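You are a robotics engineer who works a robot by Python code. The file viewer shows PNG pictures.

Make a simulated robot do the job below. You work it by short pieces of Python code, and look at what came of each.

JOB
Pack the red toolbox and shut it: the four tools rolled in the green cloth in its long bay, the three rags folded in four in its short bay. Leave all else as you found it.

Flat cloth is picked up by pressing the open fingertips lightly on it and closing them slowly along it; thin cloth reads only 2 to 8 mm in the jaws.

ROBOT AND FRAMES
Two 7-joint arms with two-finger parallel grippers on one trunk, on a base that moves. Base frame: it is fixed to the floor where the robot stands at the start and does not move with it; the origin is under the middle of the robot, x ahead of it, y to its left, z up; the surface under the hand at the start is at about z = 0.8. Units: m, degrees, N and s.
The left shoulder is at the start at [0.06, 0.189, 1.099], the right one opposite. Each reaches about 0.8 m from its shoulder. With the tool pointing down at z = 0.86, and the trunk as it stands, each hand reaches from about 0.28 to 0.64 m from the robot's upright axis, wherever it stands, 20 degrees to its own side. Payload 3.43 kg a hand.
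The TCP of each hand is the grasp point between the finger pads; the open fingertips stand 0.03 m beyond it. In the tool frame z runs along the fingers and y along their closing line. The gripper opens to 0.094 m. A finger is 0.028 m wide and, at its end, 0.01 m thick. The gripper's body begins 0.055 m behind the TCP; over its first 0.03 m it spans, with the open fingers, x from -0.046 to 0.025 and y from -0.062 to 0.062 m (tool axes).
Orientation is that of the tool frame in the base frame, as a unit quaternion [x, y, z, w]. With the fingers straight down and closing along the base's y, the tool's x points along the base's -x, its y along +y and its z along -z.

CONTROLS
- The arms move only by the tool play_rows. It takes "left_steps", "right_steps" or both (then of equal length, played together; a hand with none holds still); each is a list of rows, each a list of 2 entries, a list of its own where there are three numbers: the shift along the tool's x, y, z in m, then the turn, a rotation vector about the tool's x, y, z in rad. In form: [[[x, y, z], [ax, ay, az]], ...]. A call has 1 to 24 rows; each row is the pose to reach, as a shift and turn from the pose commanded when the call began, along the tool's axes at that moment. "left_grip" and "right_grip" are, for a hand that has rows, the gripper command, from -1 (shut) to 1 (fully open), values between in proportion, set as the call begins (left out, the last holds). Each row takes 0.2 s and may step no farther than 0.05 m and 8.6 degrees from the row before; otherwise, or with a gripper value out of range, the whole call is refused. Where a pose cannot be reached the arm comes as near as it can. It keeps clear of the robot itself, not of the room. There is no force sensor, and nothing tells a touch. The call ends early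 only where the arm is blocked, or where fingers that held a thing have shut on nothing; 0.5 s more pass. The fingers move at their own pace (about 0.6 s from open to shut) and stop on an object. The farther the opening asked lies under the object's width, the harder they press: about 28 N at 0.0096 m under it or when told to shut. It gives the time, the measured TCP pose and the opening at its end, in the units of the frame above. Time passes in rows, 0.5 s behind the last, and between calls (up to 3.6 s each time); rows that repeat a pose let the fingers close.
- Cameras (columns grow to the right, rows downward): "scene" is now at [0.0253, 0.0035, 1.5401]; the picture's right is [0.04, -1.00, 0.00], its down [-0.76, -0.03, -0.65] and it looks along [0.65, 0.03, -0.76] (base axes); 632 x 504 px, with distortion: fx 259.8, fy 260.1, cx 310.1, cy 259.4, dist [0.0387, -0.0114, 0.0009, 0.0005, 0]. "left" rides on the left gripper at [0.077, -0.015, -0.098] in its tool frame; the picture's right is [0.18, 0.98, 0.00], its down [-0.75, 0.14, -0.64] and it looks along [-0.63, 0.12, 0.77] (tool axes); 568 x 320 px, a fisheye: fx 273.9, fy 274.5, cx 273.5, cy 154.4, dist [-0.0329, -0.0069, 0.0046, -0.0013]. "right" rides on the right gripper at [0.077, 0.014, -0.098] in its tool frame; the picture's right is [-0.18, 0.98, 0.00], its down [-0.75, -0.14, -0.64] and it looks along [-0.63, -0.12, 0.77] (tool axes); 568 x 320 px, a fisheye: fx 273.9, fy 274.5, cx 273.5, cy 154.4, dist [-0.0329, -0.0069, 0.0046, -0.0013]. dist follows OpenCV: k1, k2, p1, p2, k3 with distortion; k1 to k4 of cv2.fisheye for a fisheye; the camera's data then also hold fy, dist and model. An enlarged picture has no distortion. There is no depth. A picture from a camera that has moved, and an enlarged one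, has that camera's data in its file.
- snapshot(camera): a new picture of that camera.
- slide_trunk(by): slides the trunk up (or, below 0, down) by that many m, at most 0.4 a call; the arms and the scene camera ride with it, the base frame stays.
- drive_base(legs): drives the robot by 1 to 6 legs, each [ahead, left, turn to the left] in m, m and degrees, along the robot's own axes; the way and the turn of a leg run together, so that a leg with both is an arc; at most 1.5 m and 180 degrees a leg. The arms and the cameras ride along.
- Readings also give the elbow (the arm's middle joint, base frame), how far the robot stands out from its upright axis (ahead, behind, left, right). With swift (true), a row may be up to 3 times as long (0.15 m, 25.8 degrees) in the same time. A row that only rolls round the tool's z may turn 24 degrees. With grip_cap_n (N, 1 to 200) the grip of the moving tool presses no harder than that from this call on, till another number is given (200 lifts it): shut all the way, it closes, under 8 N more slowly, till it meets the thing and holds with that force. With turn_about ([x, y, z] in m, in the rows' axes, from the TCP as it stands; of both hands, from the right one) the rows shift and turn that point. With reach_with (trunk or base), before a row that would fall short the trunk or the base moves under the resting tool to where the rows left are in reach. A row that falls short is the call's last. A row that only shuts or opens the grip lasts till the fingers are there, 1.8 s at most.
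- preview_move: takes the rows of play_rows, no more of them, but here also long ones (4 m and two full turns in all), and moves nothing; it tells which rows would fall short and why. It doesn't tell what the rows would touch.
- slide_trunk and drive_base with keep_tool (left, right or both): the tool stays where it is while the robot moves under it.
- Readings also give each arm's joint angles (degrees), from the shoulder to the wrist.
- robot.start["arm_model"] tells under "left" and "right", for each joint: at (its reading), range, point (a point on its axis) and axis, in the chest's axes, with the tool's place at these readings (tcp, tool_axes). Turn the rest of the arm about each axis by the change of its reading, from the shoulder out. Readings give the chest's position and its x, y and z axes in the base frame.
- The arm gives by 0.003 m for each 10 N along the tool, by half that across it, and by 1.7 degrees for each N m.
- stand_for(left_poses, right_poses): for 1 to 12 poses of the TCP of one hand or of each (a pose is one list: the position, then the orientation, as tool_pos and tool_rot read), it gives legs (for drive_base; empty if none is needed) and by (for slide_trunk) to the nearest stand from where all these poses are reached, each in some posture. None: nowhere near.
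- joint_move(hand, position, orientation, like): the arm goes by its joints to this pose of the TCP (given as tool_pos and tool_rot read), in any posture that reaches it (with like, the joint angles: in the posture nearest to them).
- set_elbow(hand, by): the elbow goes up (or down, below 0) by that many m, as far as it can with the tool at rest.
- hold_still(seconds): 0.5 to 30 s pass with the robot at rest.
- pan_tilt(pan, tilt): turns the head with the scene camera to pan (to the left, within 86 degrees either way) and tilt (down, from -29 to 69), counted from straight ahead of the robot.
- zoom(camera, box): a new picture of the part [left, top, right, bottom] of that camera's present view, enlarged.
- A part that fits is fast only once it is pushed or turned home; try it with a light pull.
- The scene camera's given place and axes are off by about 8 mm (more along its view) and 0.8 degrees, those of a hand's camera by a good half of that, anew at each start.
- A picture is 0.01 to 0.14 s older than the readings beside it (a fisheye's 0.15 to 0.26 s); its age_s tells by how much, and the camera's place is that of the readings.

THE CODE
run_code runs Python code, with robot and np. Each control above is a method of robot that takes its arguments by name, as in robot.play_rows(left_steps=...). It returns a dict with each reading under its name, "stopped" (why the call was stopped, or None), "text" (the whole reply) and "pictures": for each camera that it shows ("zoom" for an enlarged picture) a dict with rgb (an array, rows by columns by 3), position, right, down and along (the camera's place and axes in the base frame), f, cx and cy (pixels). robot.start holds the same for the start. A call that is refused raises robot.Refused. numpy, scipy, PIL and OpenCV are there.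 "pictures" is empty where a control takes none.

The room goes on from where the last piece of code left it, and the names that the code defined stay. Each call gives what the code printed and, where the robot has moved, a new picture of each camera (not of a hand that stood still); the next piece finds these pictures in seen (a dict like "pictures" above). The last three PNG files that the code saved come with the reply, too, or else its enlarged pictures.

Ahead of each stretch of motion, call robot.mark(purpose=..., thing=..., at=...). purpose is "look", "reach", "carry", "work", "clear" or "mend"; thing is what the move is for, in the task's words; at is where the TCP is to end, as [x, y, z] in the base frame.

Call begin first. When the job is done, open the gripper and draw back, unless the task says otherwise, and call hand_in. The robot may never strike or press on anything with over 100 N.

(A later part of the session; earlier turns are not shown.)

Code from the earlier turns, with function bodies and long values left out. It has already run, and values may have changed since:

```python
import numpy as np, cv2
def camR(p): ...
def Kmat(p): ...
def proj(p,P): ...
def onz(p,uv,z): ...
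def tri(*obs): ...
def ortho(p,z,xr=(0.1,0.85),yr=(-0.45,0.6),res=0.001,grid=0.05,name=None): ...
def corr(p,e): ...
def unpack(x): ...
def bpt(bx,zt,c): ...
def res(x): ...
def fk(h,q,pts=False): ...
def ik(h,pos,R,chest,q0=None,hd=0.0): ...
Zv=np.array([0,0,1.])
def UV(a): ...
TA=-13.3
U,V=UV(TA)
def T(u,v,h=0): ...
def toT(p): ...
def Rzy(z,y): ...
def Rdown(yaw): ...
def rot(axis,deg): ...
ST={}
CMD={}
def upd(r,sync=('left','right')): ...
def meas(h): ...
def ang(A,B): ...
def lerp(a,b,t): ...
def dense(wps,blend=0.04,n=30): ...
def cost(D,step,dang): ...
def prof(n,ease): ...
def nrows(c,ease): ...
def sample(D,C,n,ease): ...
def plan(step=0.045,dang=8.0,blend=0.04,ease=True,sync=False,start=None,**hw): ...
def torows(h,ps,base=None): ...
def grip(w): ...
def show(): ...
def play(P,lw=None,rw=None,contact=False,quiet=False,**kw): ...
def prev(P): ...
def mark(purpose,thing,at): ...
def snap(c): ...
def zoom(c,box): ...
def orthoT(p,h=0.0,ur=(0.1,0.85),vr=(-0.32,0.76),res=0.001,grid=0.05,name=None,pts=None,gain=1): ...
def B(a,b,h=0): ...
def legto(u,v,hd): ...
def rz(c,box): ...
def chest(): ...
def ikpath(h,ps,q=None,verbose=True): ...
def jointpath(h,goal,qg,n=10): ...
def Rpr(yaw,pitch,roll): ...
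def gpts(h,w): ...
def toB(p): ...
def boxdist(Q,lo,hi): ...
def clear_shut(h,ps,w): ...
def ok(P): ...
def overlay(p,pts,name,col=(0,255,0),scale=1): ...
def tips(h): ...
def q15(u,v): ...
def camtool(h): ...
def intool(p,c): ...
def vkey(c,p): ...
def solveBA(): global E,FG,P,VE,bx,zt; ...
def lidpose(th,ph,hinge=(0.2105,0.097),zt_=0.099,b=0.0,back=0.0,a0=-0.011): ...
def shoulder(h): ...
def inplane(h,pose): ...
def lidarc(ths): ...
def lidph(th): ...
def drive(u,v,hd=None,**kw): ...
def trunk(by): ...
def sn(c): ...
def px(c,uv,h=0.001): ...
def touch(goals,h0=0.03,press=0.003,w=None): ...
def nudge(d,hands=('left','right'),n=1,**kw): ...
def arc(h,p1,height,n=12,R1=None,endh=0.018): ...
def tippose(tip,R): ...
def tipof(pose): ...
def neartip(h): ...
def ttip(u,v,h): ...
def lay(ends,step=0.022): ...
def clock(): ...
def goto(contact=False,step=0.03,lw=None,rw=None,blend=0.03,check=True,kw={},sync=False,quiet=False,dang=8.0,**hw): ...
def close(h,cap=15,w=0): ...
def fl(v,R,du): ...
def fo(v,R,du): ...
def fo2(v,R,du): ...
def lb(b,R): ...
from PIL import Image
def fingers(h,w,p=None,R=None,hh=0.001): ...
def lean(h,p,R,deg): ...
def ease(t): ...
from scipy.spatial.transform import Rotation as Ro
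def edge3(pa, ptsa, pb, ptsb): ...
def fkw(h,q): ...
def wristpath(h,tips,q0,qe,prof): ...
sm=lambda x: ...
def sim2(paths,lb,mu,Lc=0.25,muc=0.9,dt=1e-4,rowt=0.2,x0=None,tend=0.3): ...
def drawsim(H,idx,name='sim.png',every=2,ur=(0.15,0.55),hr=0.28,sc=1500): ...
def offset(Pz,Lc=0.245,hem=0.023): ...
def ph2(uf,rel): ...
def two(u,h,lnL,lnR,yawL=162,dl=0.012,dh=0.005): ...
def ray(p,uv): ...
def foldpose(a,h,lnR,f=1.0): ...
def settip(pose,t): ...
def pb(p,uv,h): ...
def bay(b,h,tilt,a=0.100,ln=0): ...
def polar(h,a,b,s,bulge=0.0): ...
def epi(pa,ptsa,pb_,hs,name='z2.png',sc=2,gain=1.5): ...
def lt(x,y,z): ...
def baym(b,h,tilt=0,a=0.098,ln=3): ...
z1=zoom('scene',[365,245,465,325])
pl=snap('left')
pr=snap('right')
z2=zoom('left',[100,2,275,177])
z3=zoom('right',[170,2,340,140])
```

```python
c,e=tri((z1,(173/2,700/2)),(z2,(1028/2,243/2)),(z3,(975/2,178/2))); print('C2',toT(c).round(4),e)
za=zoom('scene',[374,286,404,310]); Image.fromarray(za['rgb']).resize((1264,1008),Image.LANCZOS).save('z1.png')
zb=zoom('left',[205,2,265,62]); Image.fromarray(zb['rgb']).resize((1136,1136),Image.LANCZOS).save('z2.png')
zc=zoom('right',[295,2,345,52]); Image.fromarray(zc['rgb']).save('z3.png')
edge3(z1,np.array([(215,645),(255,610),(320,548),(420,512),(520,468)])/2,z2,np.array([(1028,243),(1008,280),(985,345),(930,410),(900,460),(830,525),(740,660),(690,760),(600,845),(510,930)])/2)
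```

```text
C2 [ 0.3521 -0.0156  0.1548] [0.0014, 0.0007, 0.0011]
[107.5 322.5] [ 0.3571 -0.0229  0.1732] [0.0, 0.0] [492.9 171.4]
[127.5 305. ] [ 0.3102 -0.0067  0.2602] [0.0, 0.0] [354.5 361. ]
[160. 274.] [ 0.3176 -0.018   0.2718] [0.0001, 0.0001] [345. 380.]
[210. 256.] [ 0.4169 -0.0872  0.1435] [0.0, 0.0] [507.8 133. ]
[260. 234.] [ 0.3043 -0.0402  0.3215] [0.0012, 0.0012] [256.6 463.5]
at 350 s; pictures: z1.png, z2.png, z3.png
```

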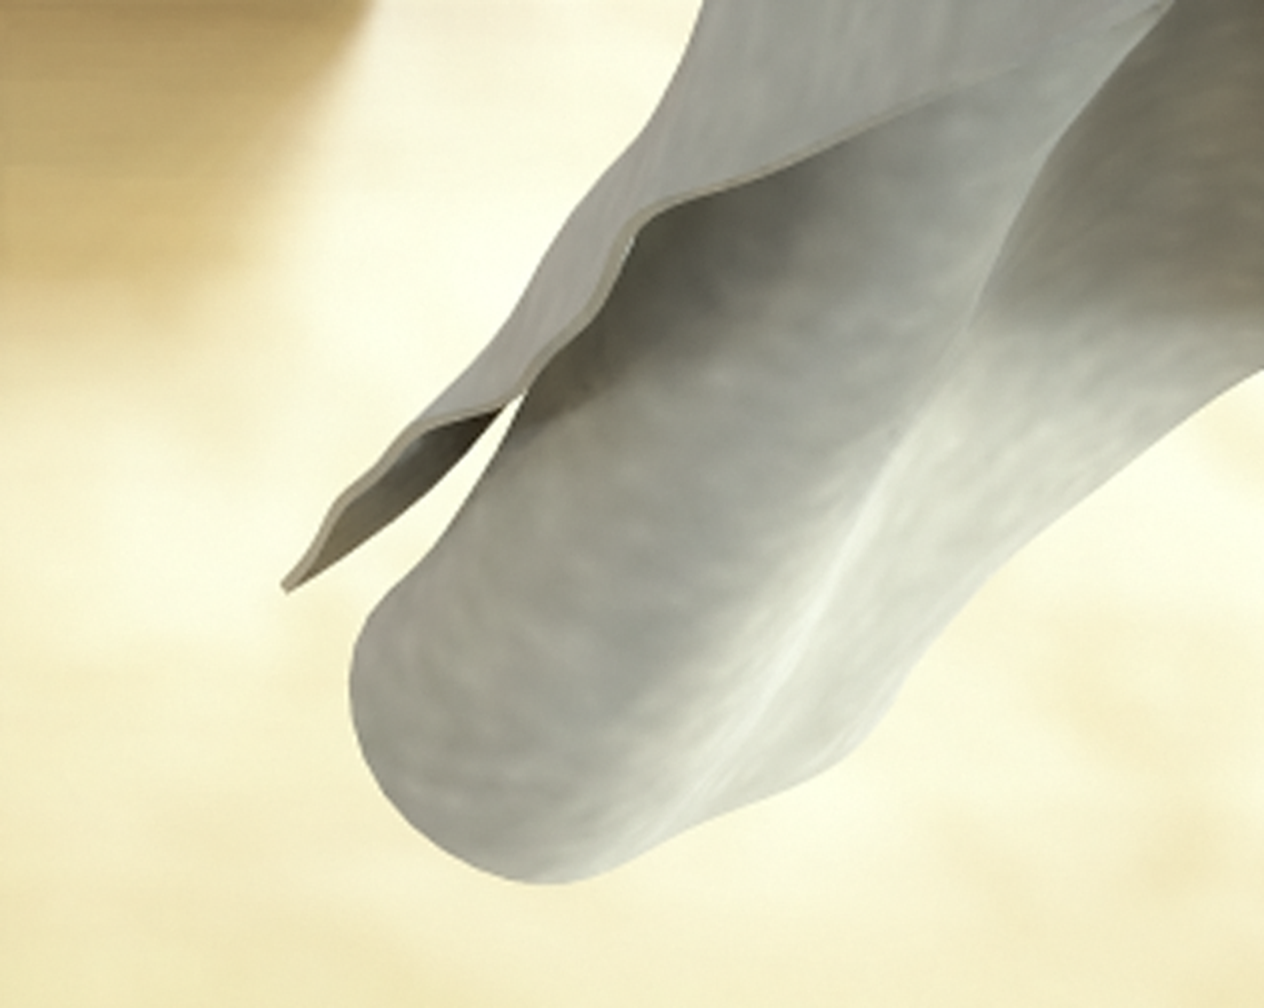

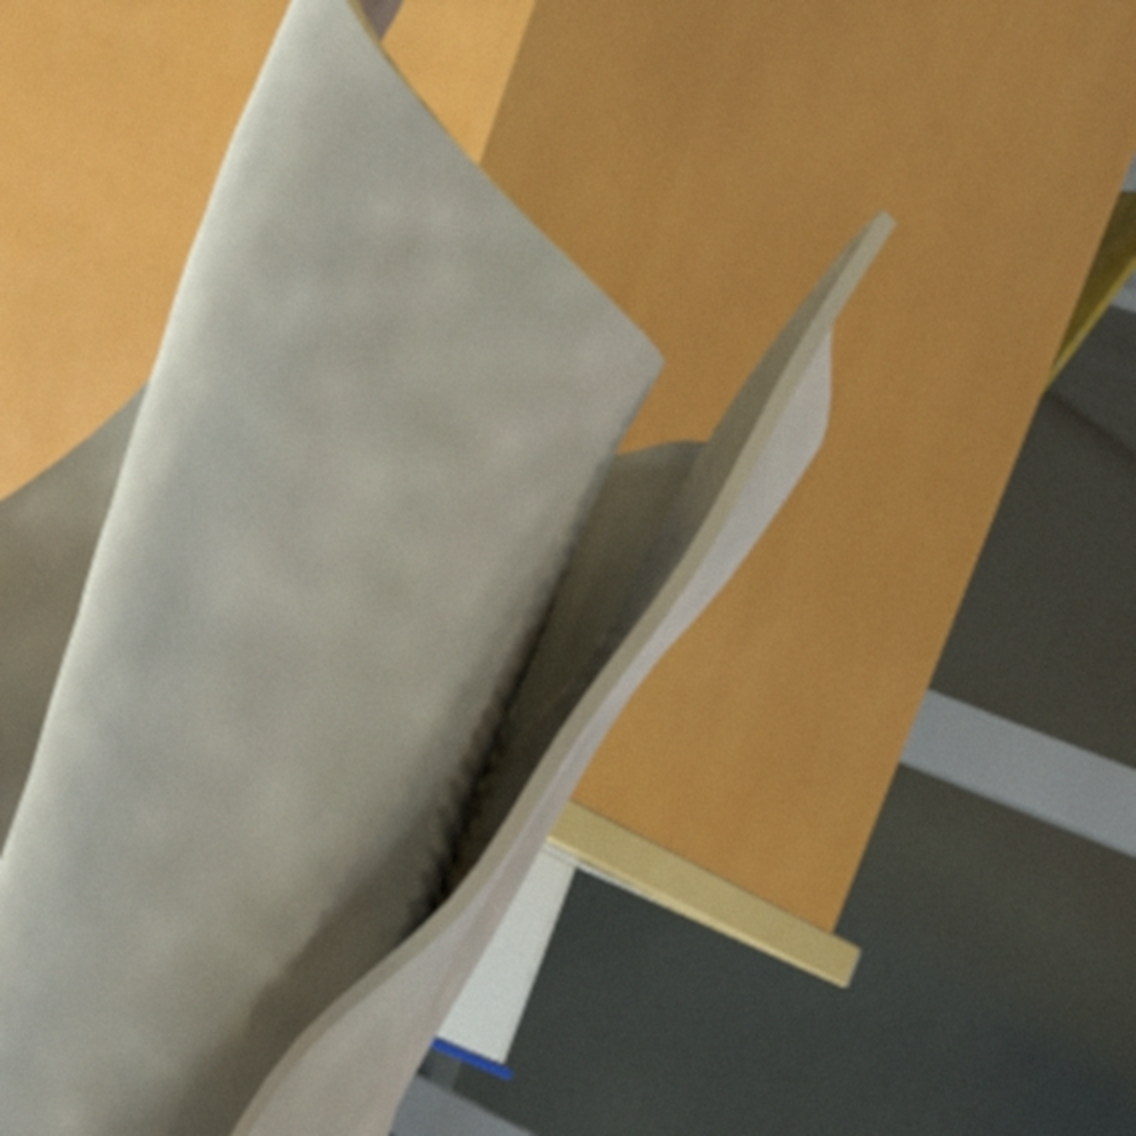

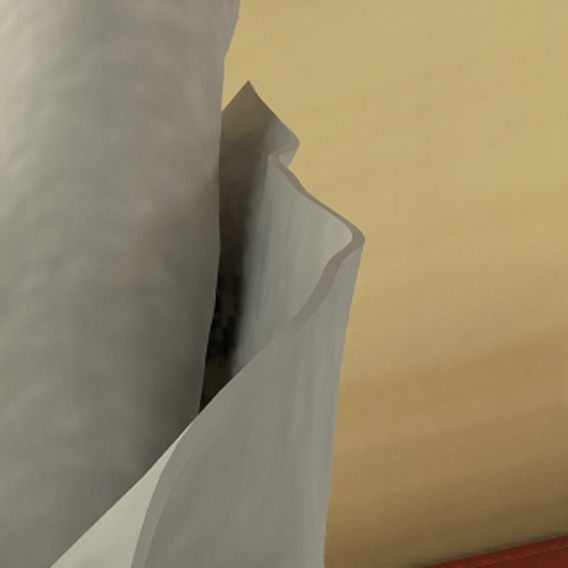

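```python
c,e=tri((za,(287/2,588/2)),(zb,(888/2,213/2)),(zc,(248,81))); print('corner',toT(c).round(4),e); Cw=c
c,e=tri((za,(287/2,588/2)),(zb,(888/2,213/2))); print('corner scene+left',toT(c).round(4),e); Cw=c
edge3(za,np.array([(400,580),(358,640),(352,720),(400,810),(500,878)])/2,zb,np.array([(662,362),(560,250),(480,160),(400,55),(360,0)])/2)
print('lower edge')
for uv in [(350,550),(420,495),(490,425)]:
    print([px(za,(uv[0]/2,uv[1]/2),hh).round(4).tolist() for hh in (0.15,0.155,0.16)])
print('up edge'); edge3(za,np.array([(335,505),(415,425)])/2,zc,np.array([(248,81),(270,110),(297,143),(280,160),(300,190),(360,238)]))
print('left cam',toT(pl['position']))
```

```text
corner [ 0.3518 -0.0156  0.155 ] [0.0012, 0.0005, 0.0009]
corner scene+left [ 0.3531 -0.0167  0.1543] [0.0003, 0.0003]
[200. 290.] [ 0.3453 -0.0232  0.1689] [0.0004, 0.0004] [331. 181.]
[179. 320.] [ 0.339  -0.0182  0.1693] [0.0, 0.0] [324.  173.3]
[176. 360.] [ 0.3313 -0.0169  0.1682] [0.0, 0.0] [292.3 138.5]
[200. 405.] [ 0.324  -0.0209  0.1653] [0.0, 0.0] [238.6  78.2]
[250. 439.] [ 0.3203 -0.0304  0.1602] [0.0, 0.0] [183.4   4.7]
lower edge
[[0.3604, -0.0242, 0.15], [0.3573, -0.0228, 0.155], [0.3542, -0.0214, 0.16]]
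[[0.3668, -0.0316, 0.15], [0.3636, -0.0301, 0.155], [0.3605, -0.0287, 0.16]]
[[0.3749, -0.0393, 0.15], [0.3716, -0.0378, 0.155], [0.3684, -0.0362, 0.16]]
up edge
[167.5 252.5] [ 0.3444 -0.0141  0.1832] [0.0, 0.0] [278.4 120.2]
[207.5 212.5] [ 0.3396 -0.0161  0.2044] [0.0, 0.0] [282.1 163.1]
left cam [0.1546 0.1963 0.2055]
at 350 s; pictures: none, as the robot has not moved
```

```python
ch,hd=chest(); Rc=rot(Zv,hd)
Rg=Rpr(TA-55,10,0); dv=Rg[:,2]; nv=Rg[:,1]
print(toT(Cw+nv)-toT(Cw))
tipg=Cw+dv*0.024+nv*0.008+Zv*0.004
print(toT(tipg))
P_=plan(step=0.028,blend=0.04,left=[tippose(tipg-dv*0.09+Zv*0.008,Rg),tippose(tipg-dv*0.048,Rg)])
ikpath('left',P_['left'][1::2]+[tippose(tipg,Rg)])
if ok(P_):
    mark('reach','white rag, first corner',tippose(tipg,Rg)[0])
    play(P_,lw=0.026)
    za=zoom('scene',[364,282,408,317]); Image.fromarray(za['rgb']).resize((1264,1008),Image.LANCZOS).save('z1.png')
    zb=zoom('left',[200,30,350,180]); Image.fromarray(zb['rgb']).resize((1136,1136),Image.LANCZOS).save('z2.png')
```

```text
[0.8192 0.5736 0.    ]
[ 0.3732 -0.0315  0.1542]
[0.277  0.105  0.2124] [-29  13  64 111 -21 -81   6] 0.0 0.0
[0.3008 0.0716 0.1886] [-31  24  64  98 -24 -83   0] 0.0 0.0
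[0.3234 0.0396 0.1714] [-33  31  61  89 -23 -81   0] 0.0 0.0
[ 0.3562 -0.0073  0.1594] [-37  40  55  79 -19 -73   2] 0.0 0.0
err {'left': ([-0.0014, 0.0012, 0.0003], np.float64(0.16))}
left T [0.3275 0.0323 0.168 ] w 0.026 q [-33.8, 31.7, 61.5, 85.6, -22.0, -78.9, 0.4]
right T [ 0.3035 -0.0677  0.3958] w 0.003 q [8.1, -4.4, 4.7, 119.3, 0.4, 46.6, -2.9]
t 352.1 base T [-0.0791  0.1645] -12.4 chest z 1.1886 stopped None
at 352 s; pictures: scene, left, z1.png, z2.png
```

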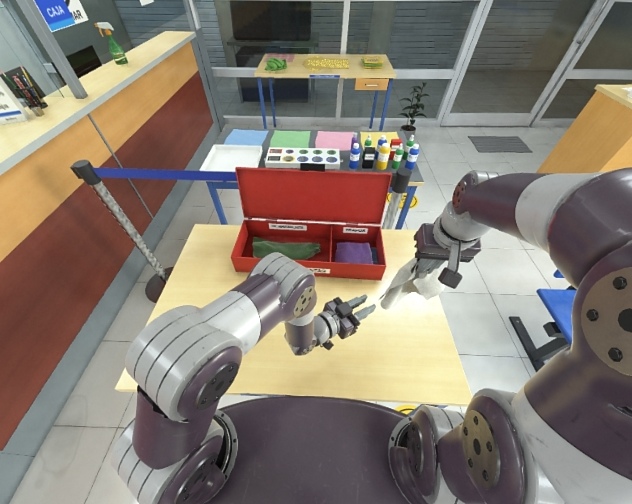

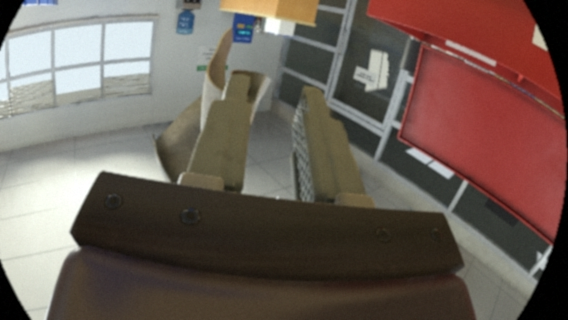

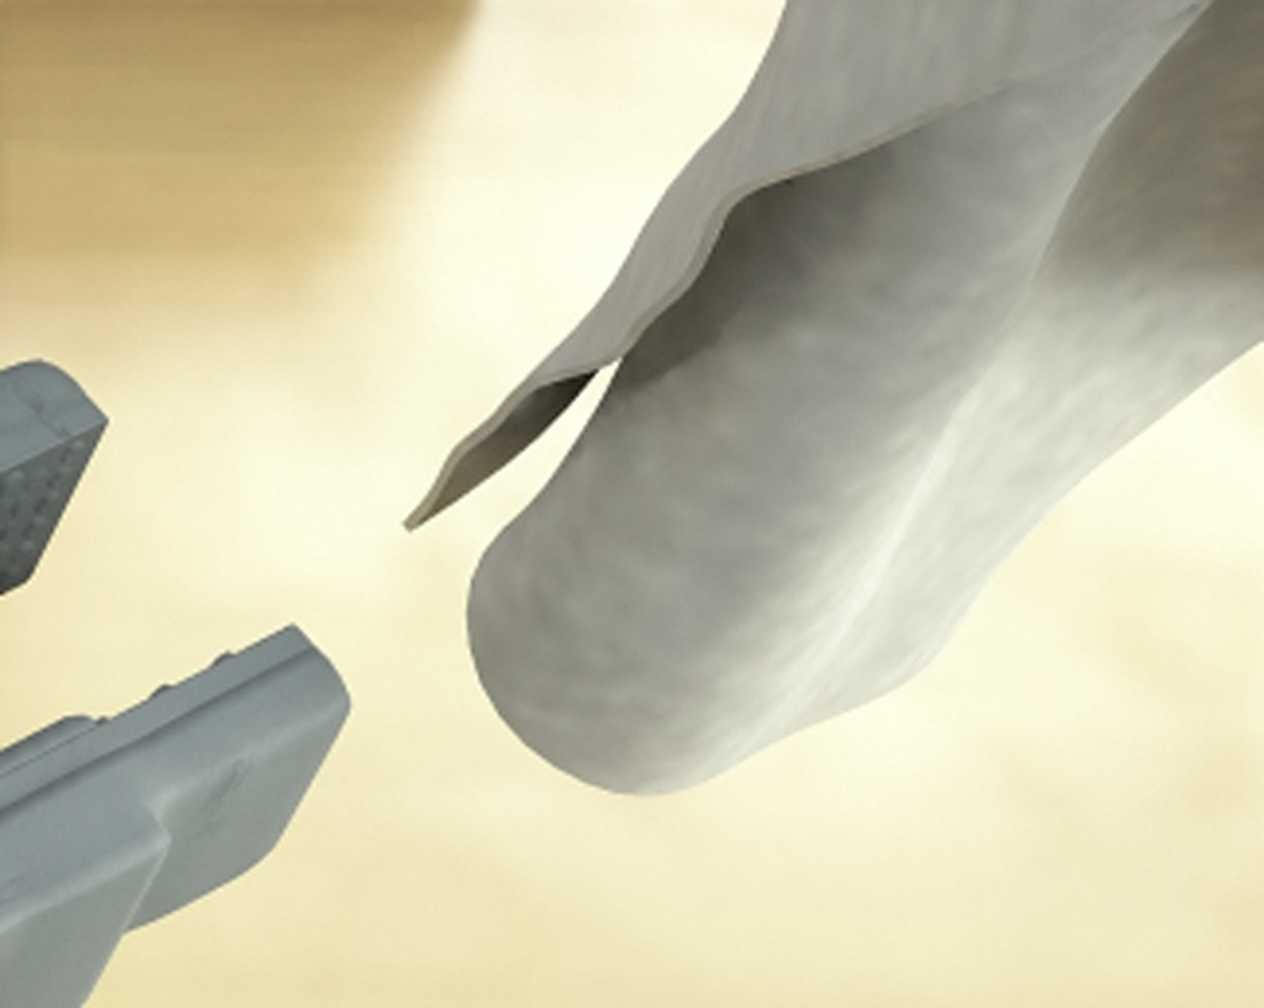

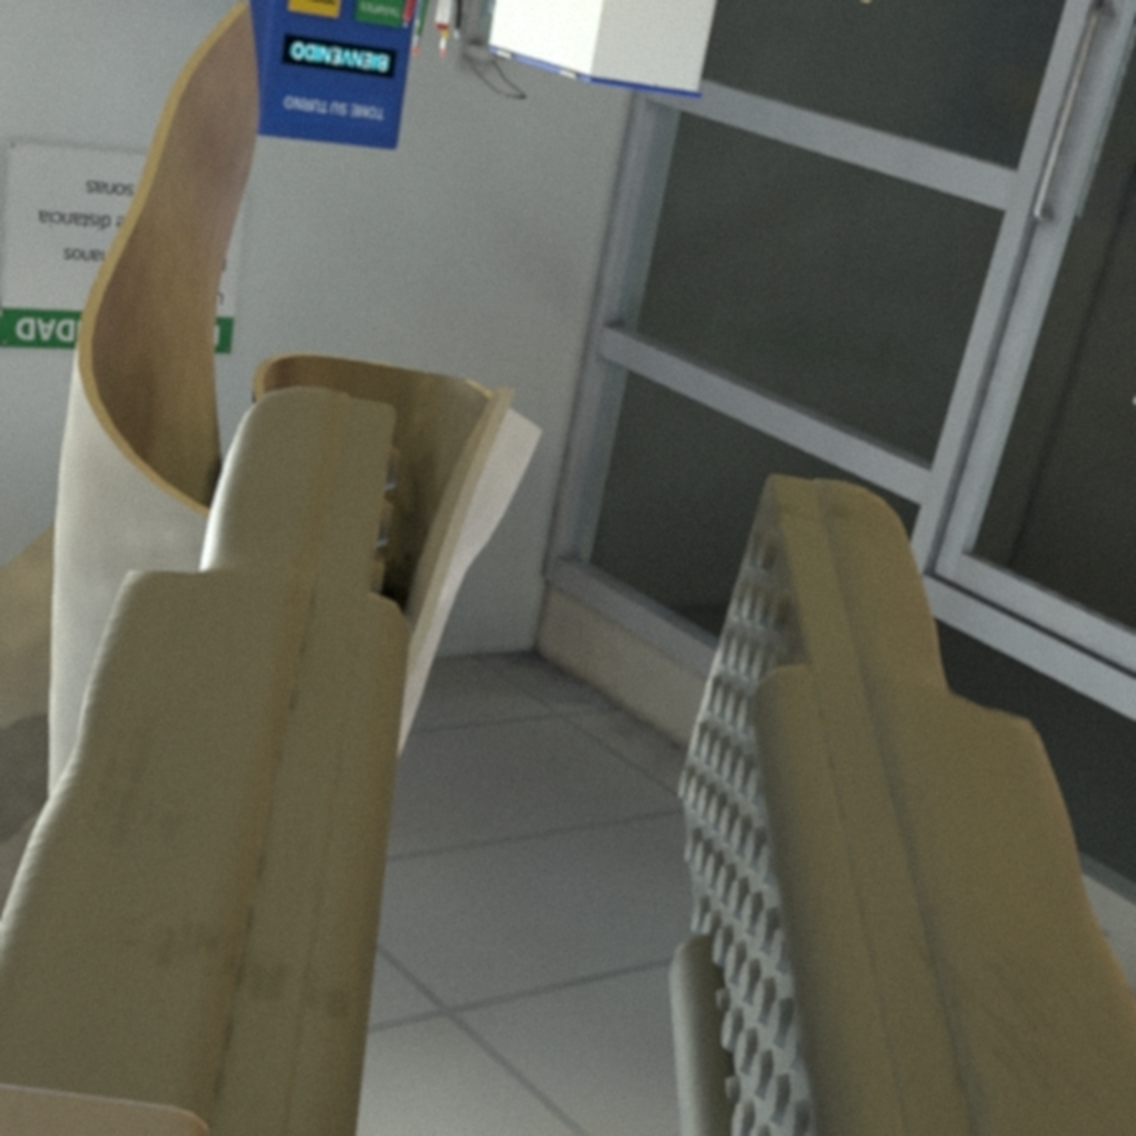

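```python
pm,Rm=meas('left'); tm=pm+Rm[:,2]*0.03
c,e=tri((za,(408/2,527/2)),(zb,(507/2,390/2))); print(toT(c).round(4),e,'from tips',(Rm.T@(c-tm)).round(4))
print('at grasp',(Rg.T@(c-tipg)).round(4))
```

```text
[ 0.3555 -0.0177  0.1532] [0.0002, 0.0002] from tips [ 0.0045 -0.0056  0.0288]
at grasp [ 0.0047 -0.0065 -0.0209]
at 352 s; pictures: none, as the robot has not moved
```

```python
g1=tipg+nv*0.002
P_={'left':[tippose(g1-dv*0.034,Rg),tippose(g1-dv*0.018,Rg),tippose(g1-dv*0.004-Rg[:,0]*0.002,Rg),tippose(g1+dv*0.003-Rg[:,0]*0.007,Rg)]}
play(P_,quiet=True)
za=zoom('scene',[364,282,408,317]); zb=zoom('left',[200,30,350,180])
Image.fromarray(np.hstack([za['rgb'],zb['rgb'][:504]])).save('z1.png')
```

```text
at 354 s; pictures: scene, left, z1.png
```

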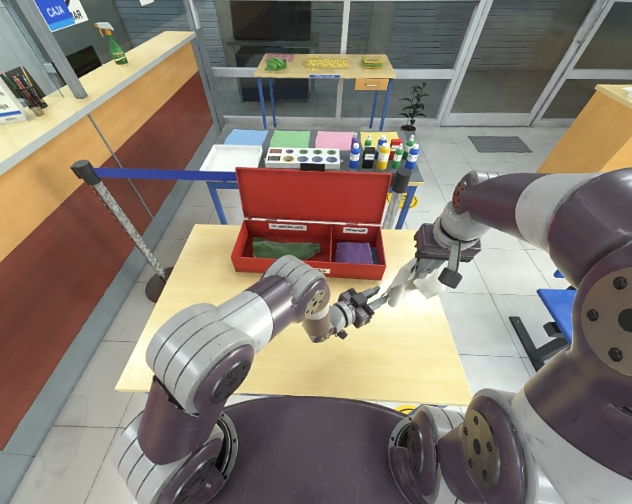

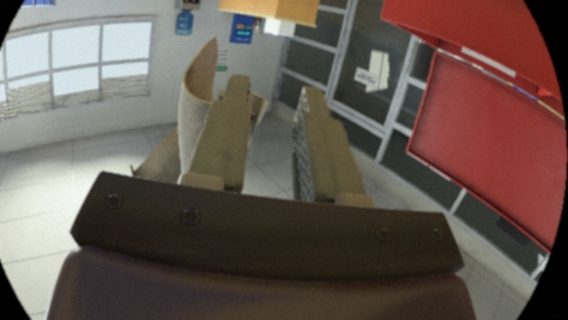

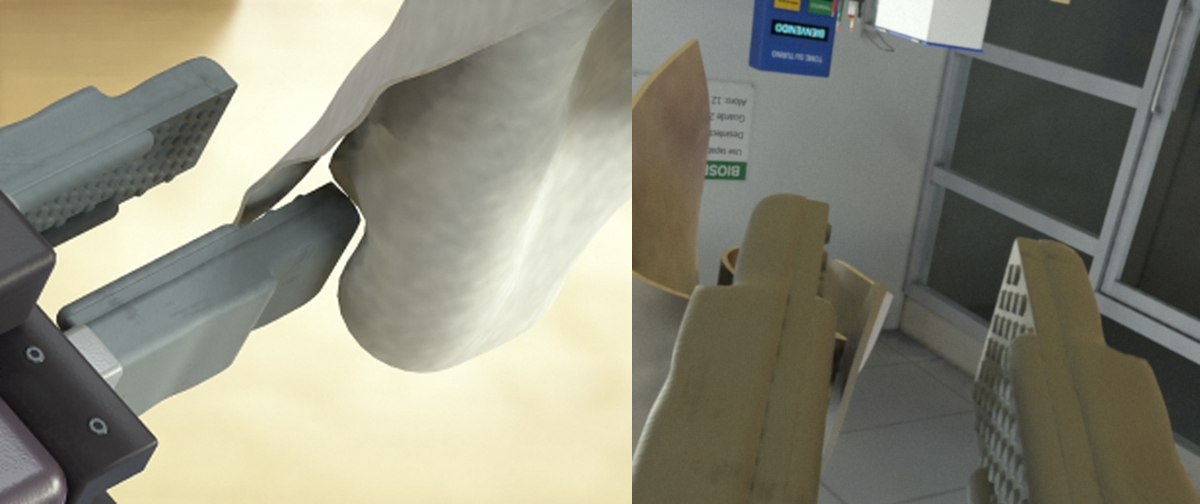

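```python
pm,Rm=meas('left'); tm=pm+Rm[:,2]*0.03
c,e=tri((za,(238,222)),(zb,(258,293))); print(toT(c).round(4),e,'from tips',(Rm.T@(c-tm)).round(4))
```

```text
[ 0.3653 -0.0251  0.1548] [0.0008, 0.0008] from tips [ 0.0077 -0.0049 -0.0128]
at 354 s; pictures: none, as the robot has not moved
```

```python
p0,R0=CMD['left']
mark('work','white rag, first corner',p0+R0@np.array([0.002,0.003,0.009]))
play({'left':[(p0+R0@np.array([0.003,0.003,0.004]),R0),(p0+R0@np.array([0.002,0.003,0.009]),R0)]},quiet=True)
za=zoom('scene',[364,282,408,317]); zb=zoom('left',[200,30,350,180])
play({'left':[CMD['left']]},lw=0,grip_cap_n=20)
zc=zoom('scene',[364,282,408,317])
Image.fromarray(np.hstack([za['rgb'],zb['rgb'][:504],zc['rgb']])).save('z1.png')
```

```text
err {'left': ([0.0004, 0.0007, 0.0003], np.float64(0.18))}
left T [ 0.3685 -0.0138  0.1627] w 0.0018 q [-36.5, 39.6, 54.6, 75.3, -20.2, -70.4, 3.6]
right T [ 0.3036 -0.0678  0.3957] w 0.003 q [8.1, -4.4, 4.7, 119.3, 0.4, 46.6, -2.9]
t 356.6 base T [-0.0791  0.1645] -12.4 chest z 1.1886 stopped None
at 357 s; pictures: scene, left, z1.png
```

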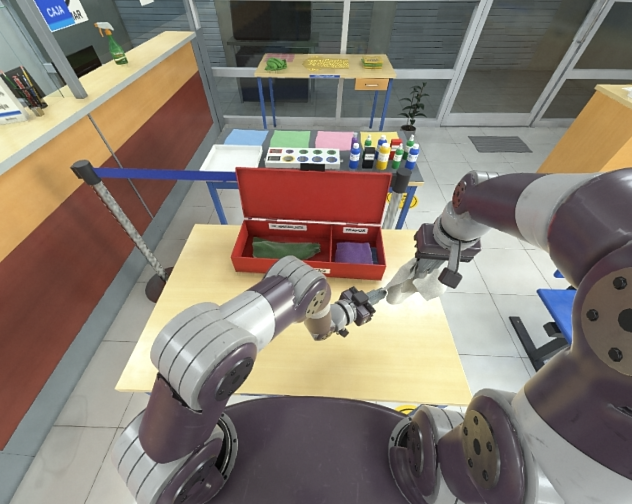

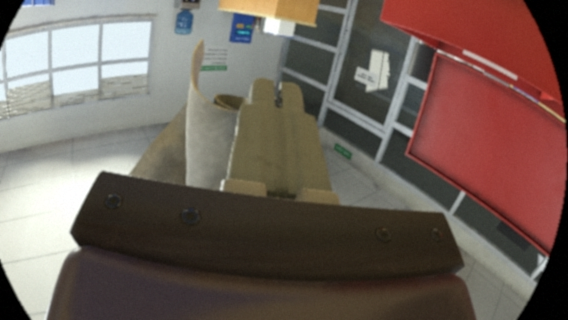

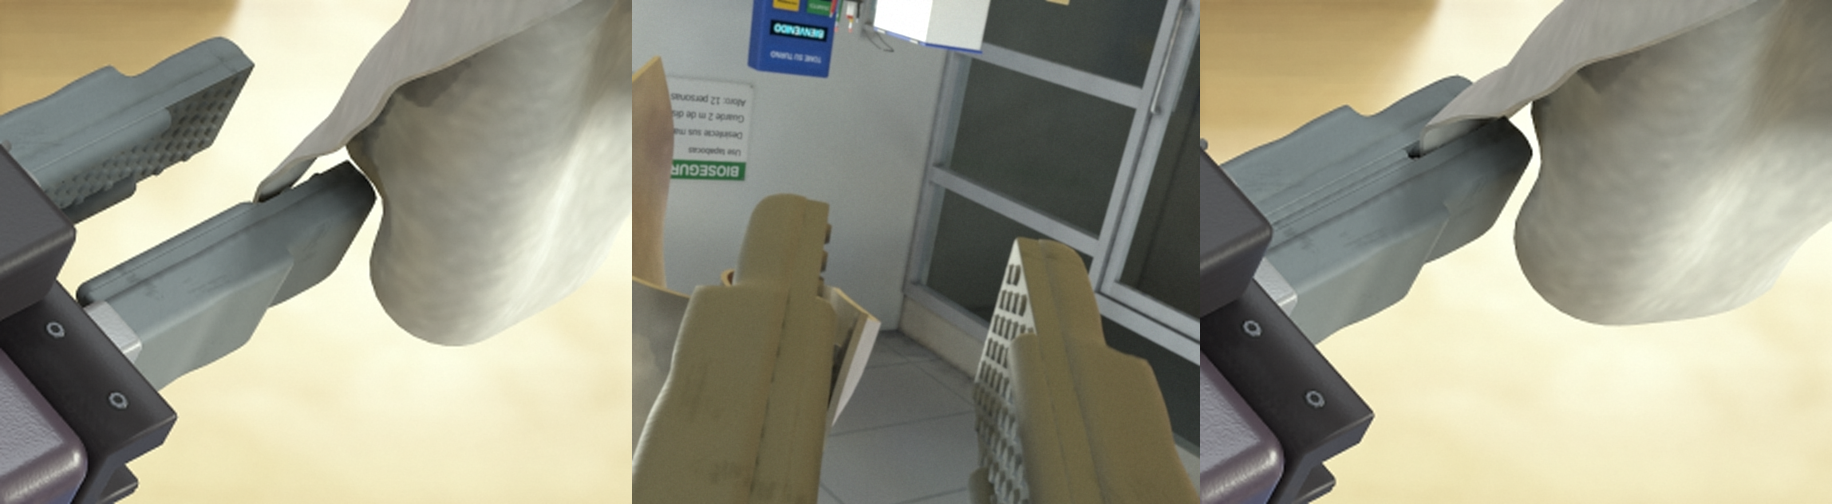

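```python
ch,hd=chest(); Rc=rot(Zv,hd)
def tilt(R,az,deg):
    d=U*np.cos(np.radians(az))+V*np.sin(np.radians(az)); return rot(np.cross(d,Zv),deg)@R
for tip in [(0.37,0.27,0.39),(0.33,0.27,0.39),(0.33,0.27,0.40)]:
    for yaw,az,dg in [(-110,45,30),(-110,30,28),(-120,40,30),(-100,55,35)]:
        q,e,ea=ik('left',*tippose(T(*tip),tilt(Rdown(yaw),az,dg)),ch,[-10,0,5,108,20,50,-100],hd); print(tip,yaw,az,dg,q.round().astype(int),round(e,1),round(ea,1))
```

```text
(0.37, 0.27, 0.39) -110 45 30 [-28  17 -12 115 -35  55 -64] 5.2 1.3
(0.37, 0.27, 0.39) -110 30 28 [-25   3   8 106 -30  50 -68] 0.0 0.0
(0.37, 0.27, 0.39) -120 40 30 [-28   8   3 107 -34  55 -74] 0.0 0.0
(0.37, 0.27, 0.39) -100 55 35 [-30  19 -12 117 -42  55 -49] 19.7 4.9
(0.33, 0.27, 0.39) -110 45 30 [-31  11 -12 122 -36  55 -60] 5.9 1.3
(0.33, 0.27, 0.39) -110 30 28 [-29  -5  11 112 -31  50 -64] 0.0 0.0
(0.33, 0.27, 0.39) -120 40 30 [-32   4   0 116 -35  55 -70] 0.0 0.0
(0.33, 0.27, 0.39) -100 55 35 [-33  13 -12 124 -42  55 -45] 21.6 4.9
(0.33, 0.27, 0.4) -110 45 30 [-31  10 -12 122 -35  55 -61] 9.6 2.1
(0.33, 0.27, 0.4) -110 30 28 [-29  -4   8 112 -30  52 -66] 0.0 0.0
(0.33, 0.27, 0.4) -120 40 30 [-31   9 -12 122 -35  55 -71] 3.0 0.7
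(0.33, 0.27, 0.4) -100 55 35 [-32  12 -12 124 -41  55 -46] 25.0 5.7
at 357 s; pictures: none, as the robot has not moved
```

```python
tl0=tipof(CMD['left']); tr0=tipof(CMD['right'])
tl1=T(0.35,0.27,0.395); RL1=tilt(Rdown(-115),32,28); tr1=T(0.35,0.10,0.31)
qeL,e,ea=ik('left',*tippose(tl1,RL1),ch,[-25,0,5,108,-30,50,-70],hd); print(qeL.round(),e,ea)
n=20; S=[0.6*(i/n)+0.4*(0.5-0.5*np.cos(np.pi*i/n)) for i in range(1,n+1)]
d0=tl0-tr0; d1=tl1-tr1; om=np.arccos(d0@d1/np.linalg.norm(d0)/np.linalg.norm(d1))
TR=[tr0+(tr1-tr0)*s for s in S]
for t,s in zip(TR,S): t[2]=tr0[2]+(tr1[2]-tr0[2])*s**2.5
TL=[]
for s,t in zip(S,TR):
    d=(np.sin((1-s)*om)*d0/np.linalg.norm(d0)+np.sin(s*om)*d1/np.linalg.norm(d1))/np.sin(om)
    TL.append(t+d*(np.linalg.norm(d0)+(np.linalg.norm(d1)-np.linalg.norm(d0))*s-0.02*np.sin(np.pi*s)**0.7))
W=wristpath('left',TL,ST['left_joint angles'],qeL,[(s,s,s) for s in S])
Rr=[tippose(t,lean('right',t,Rdown(-5+40*s),14+16*s)) for t,s in zip(TR,S)]
P_={'left':[w[0] for w in W],'right':Rr}
for (pose,q),t in list(zip(W,TR))[1::3]:
    R=pose[1]; print(toT(tipof(pose)).round(3),q.round().astype(int),'z',(toT(pose[0]+R[:,2])-toT(pose[0])).round(2),'-x',(toT(pose[0]-R[:,0])-toT(pose[0])).round(2),round(np.linalg.norm(tipof(pose)-t),3))
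def steps(P_):
    for h in P_:
        Rs_=[CMD[h]]+P_[h]
        print(h,len(P_[h]),'max turn',np.max([np.degrees(Ro.from_matrix(a[1].T@b[1]).magnitude()) for a,b in zip(Rs_,Rs_[1:])]).round(1),'max step',np.max([np.linalg.norm(a[0]-b[0]) for a,b in zip(Rs_,Rs_[1:])]).round(3))
steps(P_); print(ok(P_))
```

```text
[-27.   1.   6. 110. -31.  52. -72.] 3.063757943962645e-06 7.338926056078245e-07
[ 0.387 -0.001  0.173] [-34  30  54  85 -21 -62  -2] z [ 0.59 -0.75 -0.31] -x [ 0.11 -0.3   0.95] 0.213
[0.389 0.067 0.204] [-28  16  48 101 -22 -45 -12] z [ 0.6  -0.61 -0.51] -x [ 0.11 -0.57  0.81] 0.202
[0.387 0.137 0.247] [-24   5  38 113 -24 -24 -25] z [ 0.6  -0.43 -0.67] -x [ 0.06 -0.81  0.58] 0.191
[0.38  0.195 0.295] [-22  -2  27 118 -26  -2 -39] z [ 0.59 -0.24 -0.77] -x [-0.02 -0.96  0.28] 0.185
[0.37  0.236 0.339] [-22  -4  18 117 -28  20 -52] z [ 0.54 -0.04 -0.84] -x [-0.12 -0.99 -0.03] 0.182
[0.359 0.258 0.373] [-25  -3  11 114 -29  38 -63] z [ 0.47  0.12 -0.87] -x [-0.24 -0.94 -0.26] 0.184
[0.35  0.27  0.395] [-27   1   6 110 -31  52 -72] z [ 0.4   0.25 -0.88] -x [-0.34 -0.85 -0.39] 0.19
left 20 max turn 6.7 max step 0.027
right 20 max turn 2.6 max step 0.011
True
at 357 s; pictures: scene
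```

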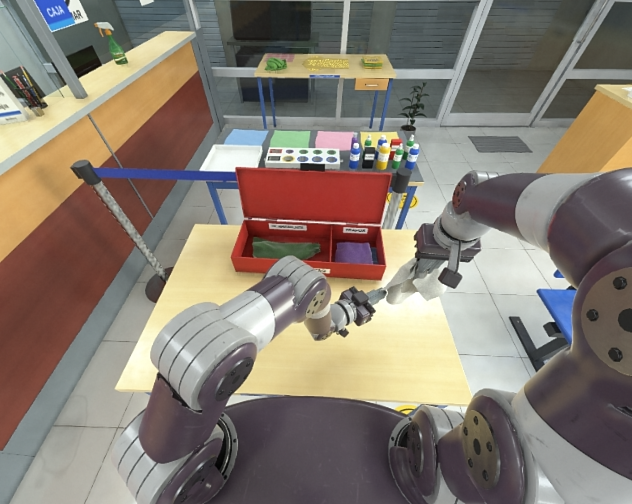

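```python
mark('carry','white rag',P_['left'][-1][0])
play(P_)
z1=zoom('scene',[235,215,385,335]); Image.fromarray(z1['rgb']).resize((1264,1008),Image.LANCZOS).save('z1.png')
```

```text
err {'left': ([-0.0021, -0.0002, -0.0006], np.float64(0.66)), 'right': ([-0.0022, 0.0016, 0.0004], np.float64(0.17))}
left T [0.3361 0.2618 0.4209] w 0.0018 q [-27.5, 2.6, 2.4, 112.4, -30.7, 51.7, -70.5]
right T [0.3333 0.0962 0.3364] w 0.003 q [-18.5, -2.3, 14.3, 125.1, -0.6, 13.1, -15.3]
t 361.7 base T [-0.0791  0.1645] -12.4 chest z 1.1886 stopped None
at 362 s; pictures: scene, right, left, z1.png
```

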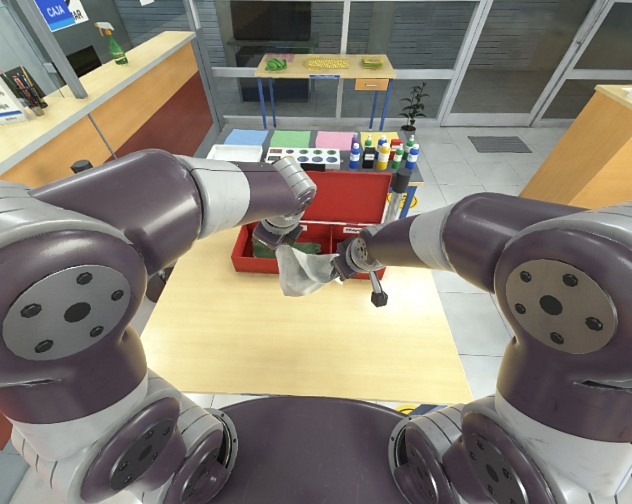

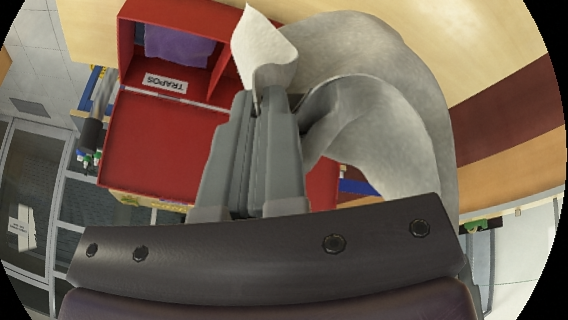

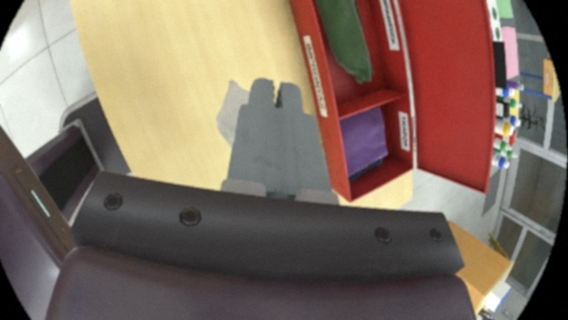

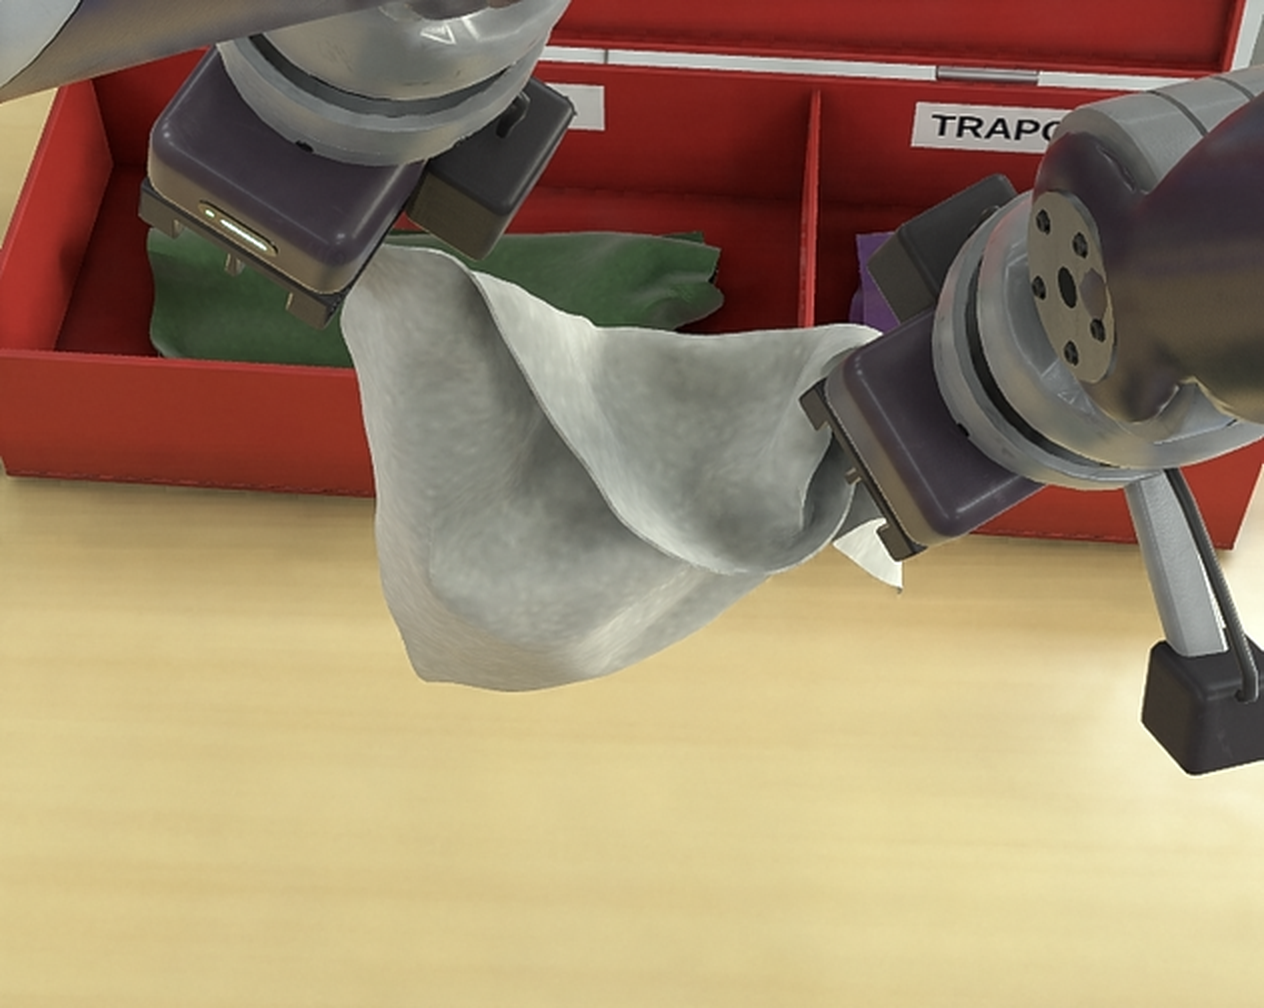

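```python
tr0=tipof(CMD['right']); tr1=T(0.345,0.09,0.195); RR1=Rpr(TA+45,22,0)
qeR,e,ea=ik('right',*tippose(tr1,RR1),ch,[-10,10,50,115,-40,-65,0],hd); print(qeR.round(),e,ea)
n=12; S=[0.6*(i/n)+0.4*(0.5-0.5*np.cos(np.pi*i/n)) for i in range(1,n+1)]
W=wristpath('right',[tr0+(tr1-tr0)*s-V*0.015*np.sin(np.pi*s) for s in S],ST['right_joint angles'],qeR,[(sm((s-0.15)/0.85),s,s) for s in S])
P_={'right':[CMD['right']]+[w[0] for w in W]}; steps(P_)
if ok(P_):
    mark('clear','white rag',P_['right'][-1][0])
    play(P_,rw=0.045)
```

```text
[ 11.  15.  55. 115. -54. -71.  -5.] 8.527811319068968e-05 1.2662148005800497e-05
right 13 max turn 5.3 max step 0.013
err {'right': ([-0.0009, -0.0, 0.0002], np.float64(0.48))}
left T [0.336  0.2615 0.421 ] w 0.0018 q [-27.6, 2.5, 2.4, 112.4, -30.7, 51.7, -70.5]
right T [0.3245 0.0701 0.2064] w 0.0455 q [10.9, 23.7, 44.2, 122.1, -52.1, -74.3, -8.7]
t 366.2 base T [-0.0791  0.1645] -12.4 chest z 1.1886 stopped None
at 367 s; pictures: scene, right
```

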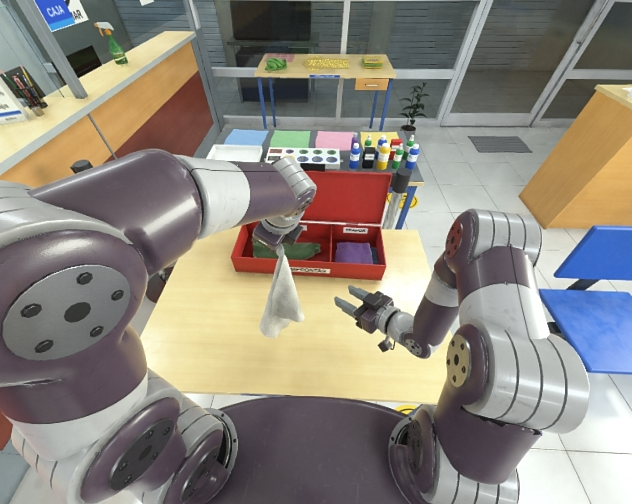

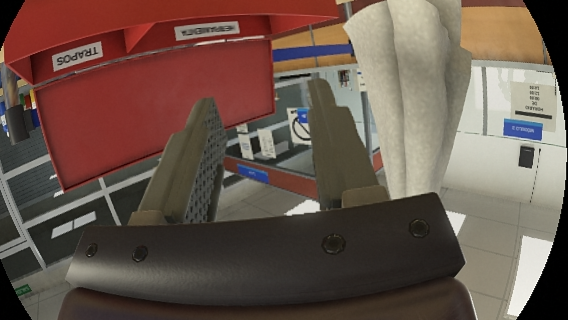

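```python
z1=zoom('scene',[240,230,350,330]); Image.fromarray(z1['rgb']).resize((1264,1008),Image.LANCZOS).save('z1.png')
pl=snap('left'); pr=snap('right')
Image.fromarray(np.vstack([pl['rgb'],pr['rgb']])).resize((1136,1280),Image.LANCZOS).save('l.png')
```

```text
at 372 s; pictures: z1.png, l.png
```

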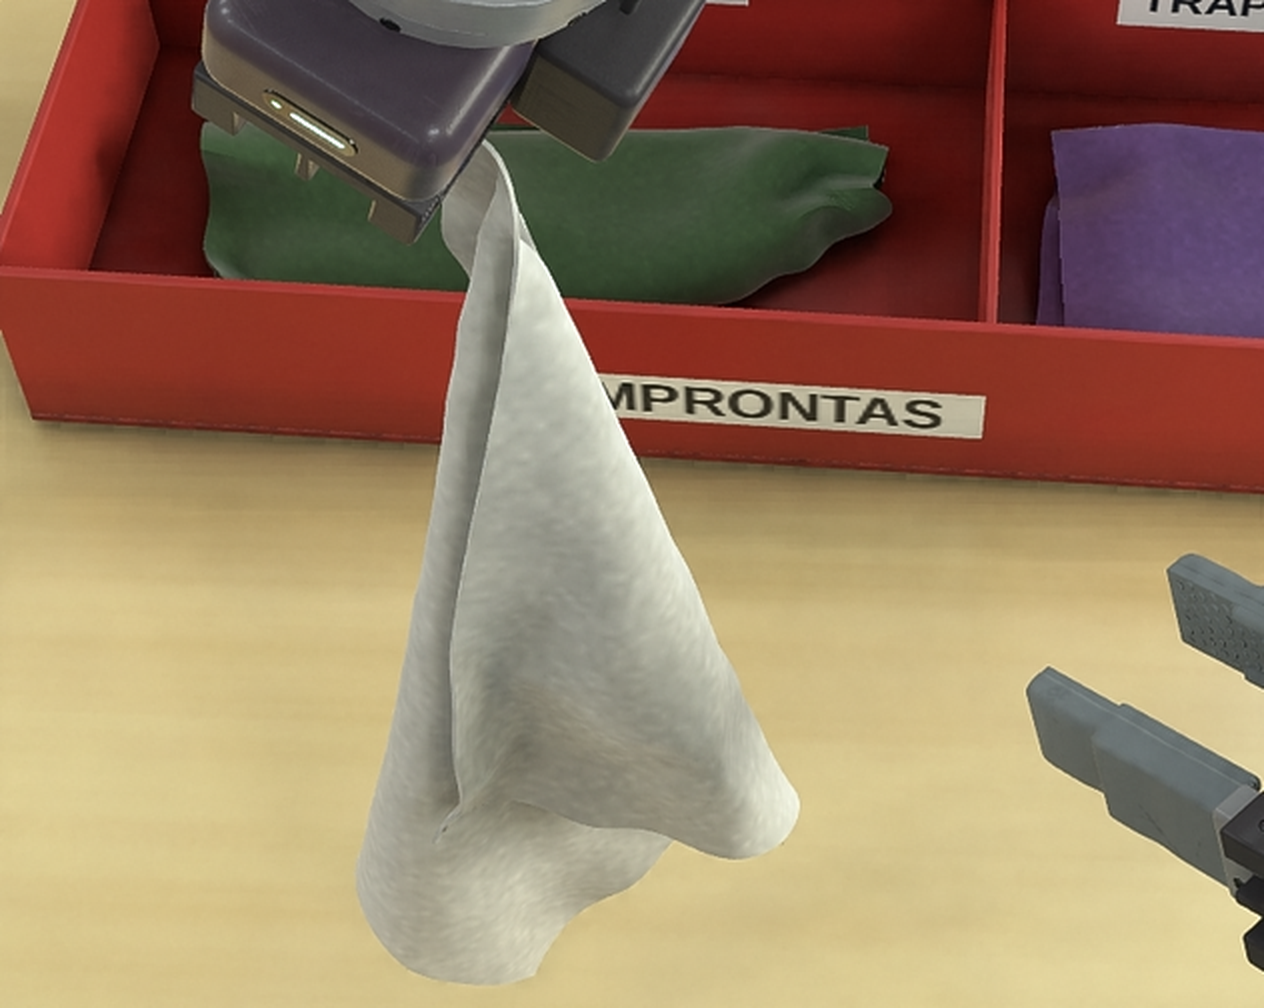

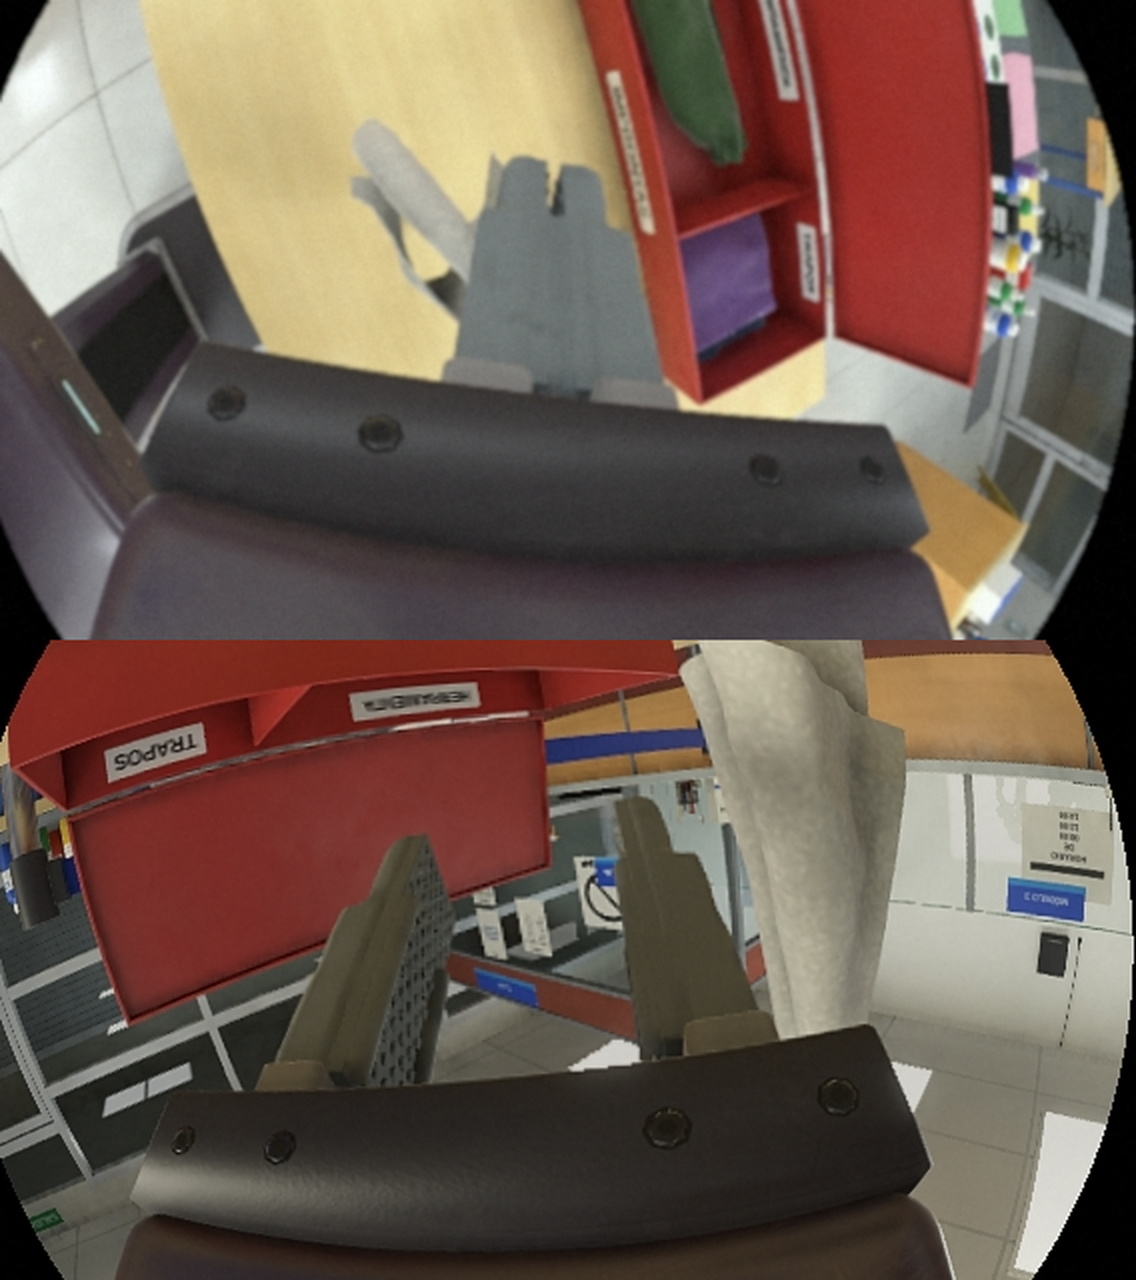

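```python
za=zoom('scene',[262,298,298,328]); Image.fromarray(za['rgb']).resize((1264,1008),Image.LANCZOS).save('z1.png')
zb=zoom('right',[385,8,470,93]); Image.fromarray(zb['rgb']).resize((1136,1136),Image.LANCZOS).save('z2.png')
zc=zoom('left',[160,50,260,160]); Image.fromarray(zc['rgb']).save('z3.png')
c,e=tri((z1,(437/2,840/2)),(pr,(905/2,91/2))); print(toT(c).round(4),e)
edge3(z1,np.array([(475,810),(510,800),(560,820),(640,830)])/2,pr,np.array([(905,91),(870,75),(848,62),(840,50),(820,42),(805,20),(780,8)])/2)
```

```text
[0.2904 0.2764 0.1671] [0.0019, 0.0019]
[237.5 405. ] [0.3084 0.2686 0.1558] [0.0, 0.0] [430.8  35. ]
[255. 400.] [0.318  0.2606 0.1449] [0.0, 0.0] [417.6  24. ]
[280. 410.] [0.3075 0.2445 0.1536] [0.0, 0.0] [424.  31.]
[320. 415.] [0.3085 0.2221 0.1477] [0.0, 0.0] [413.4  22.4]
at 373 s; pictures: z1.png, z2.png, z3.png
```

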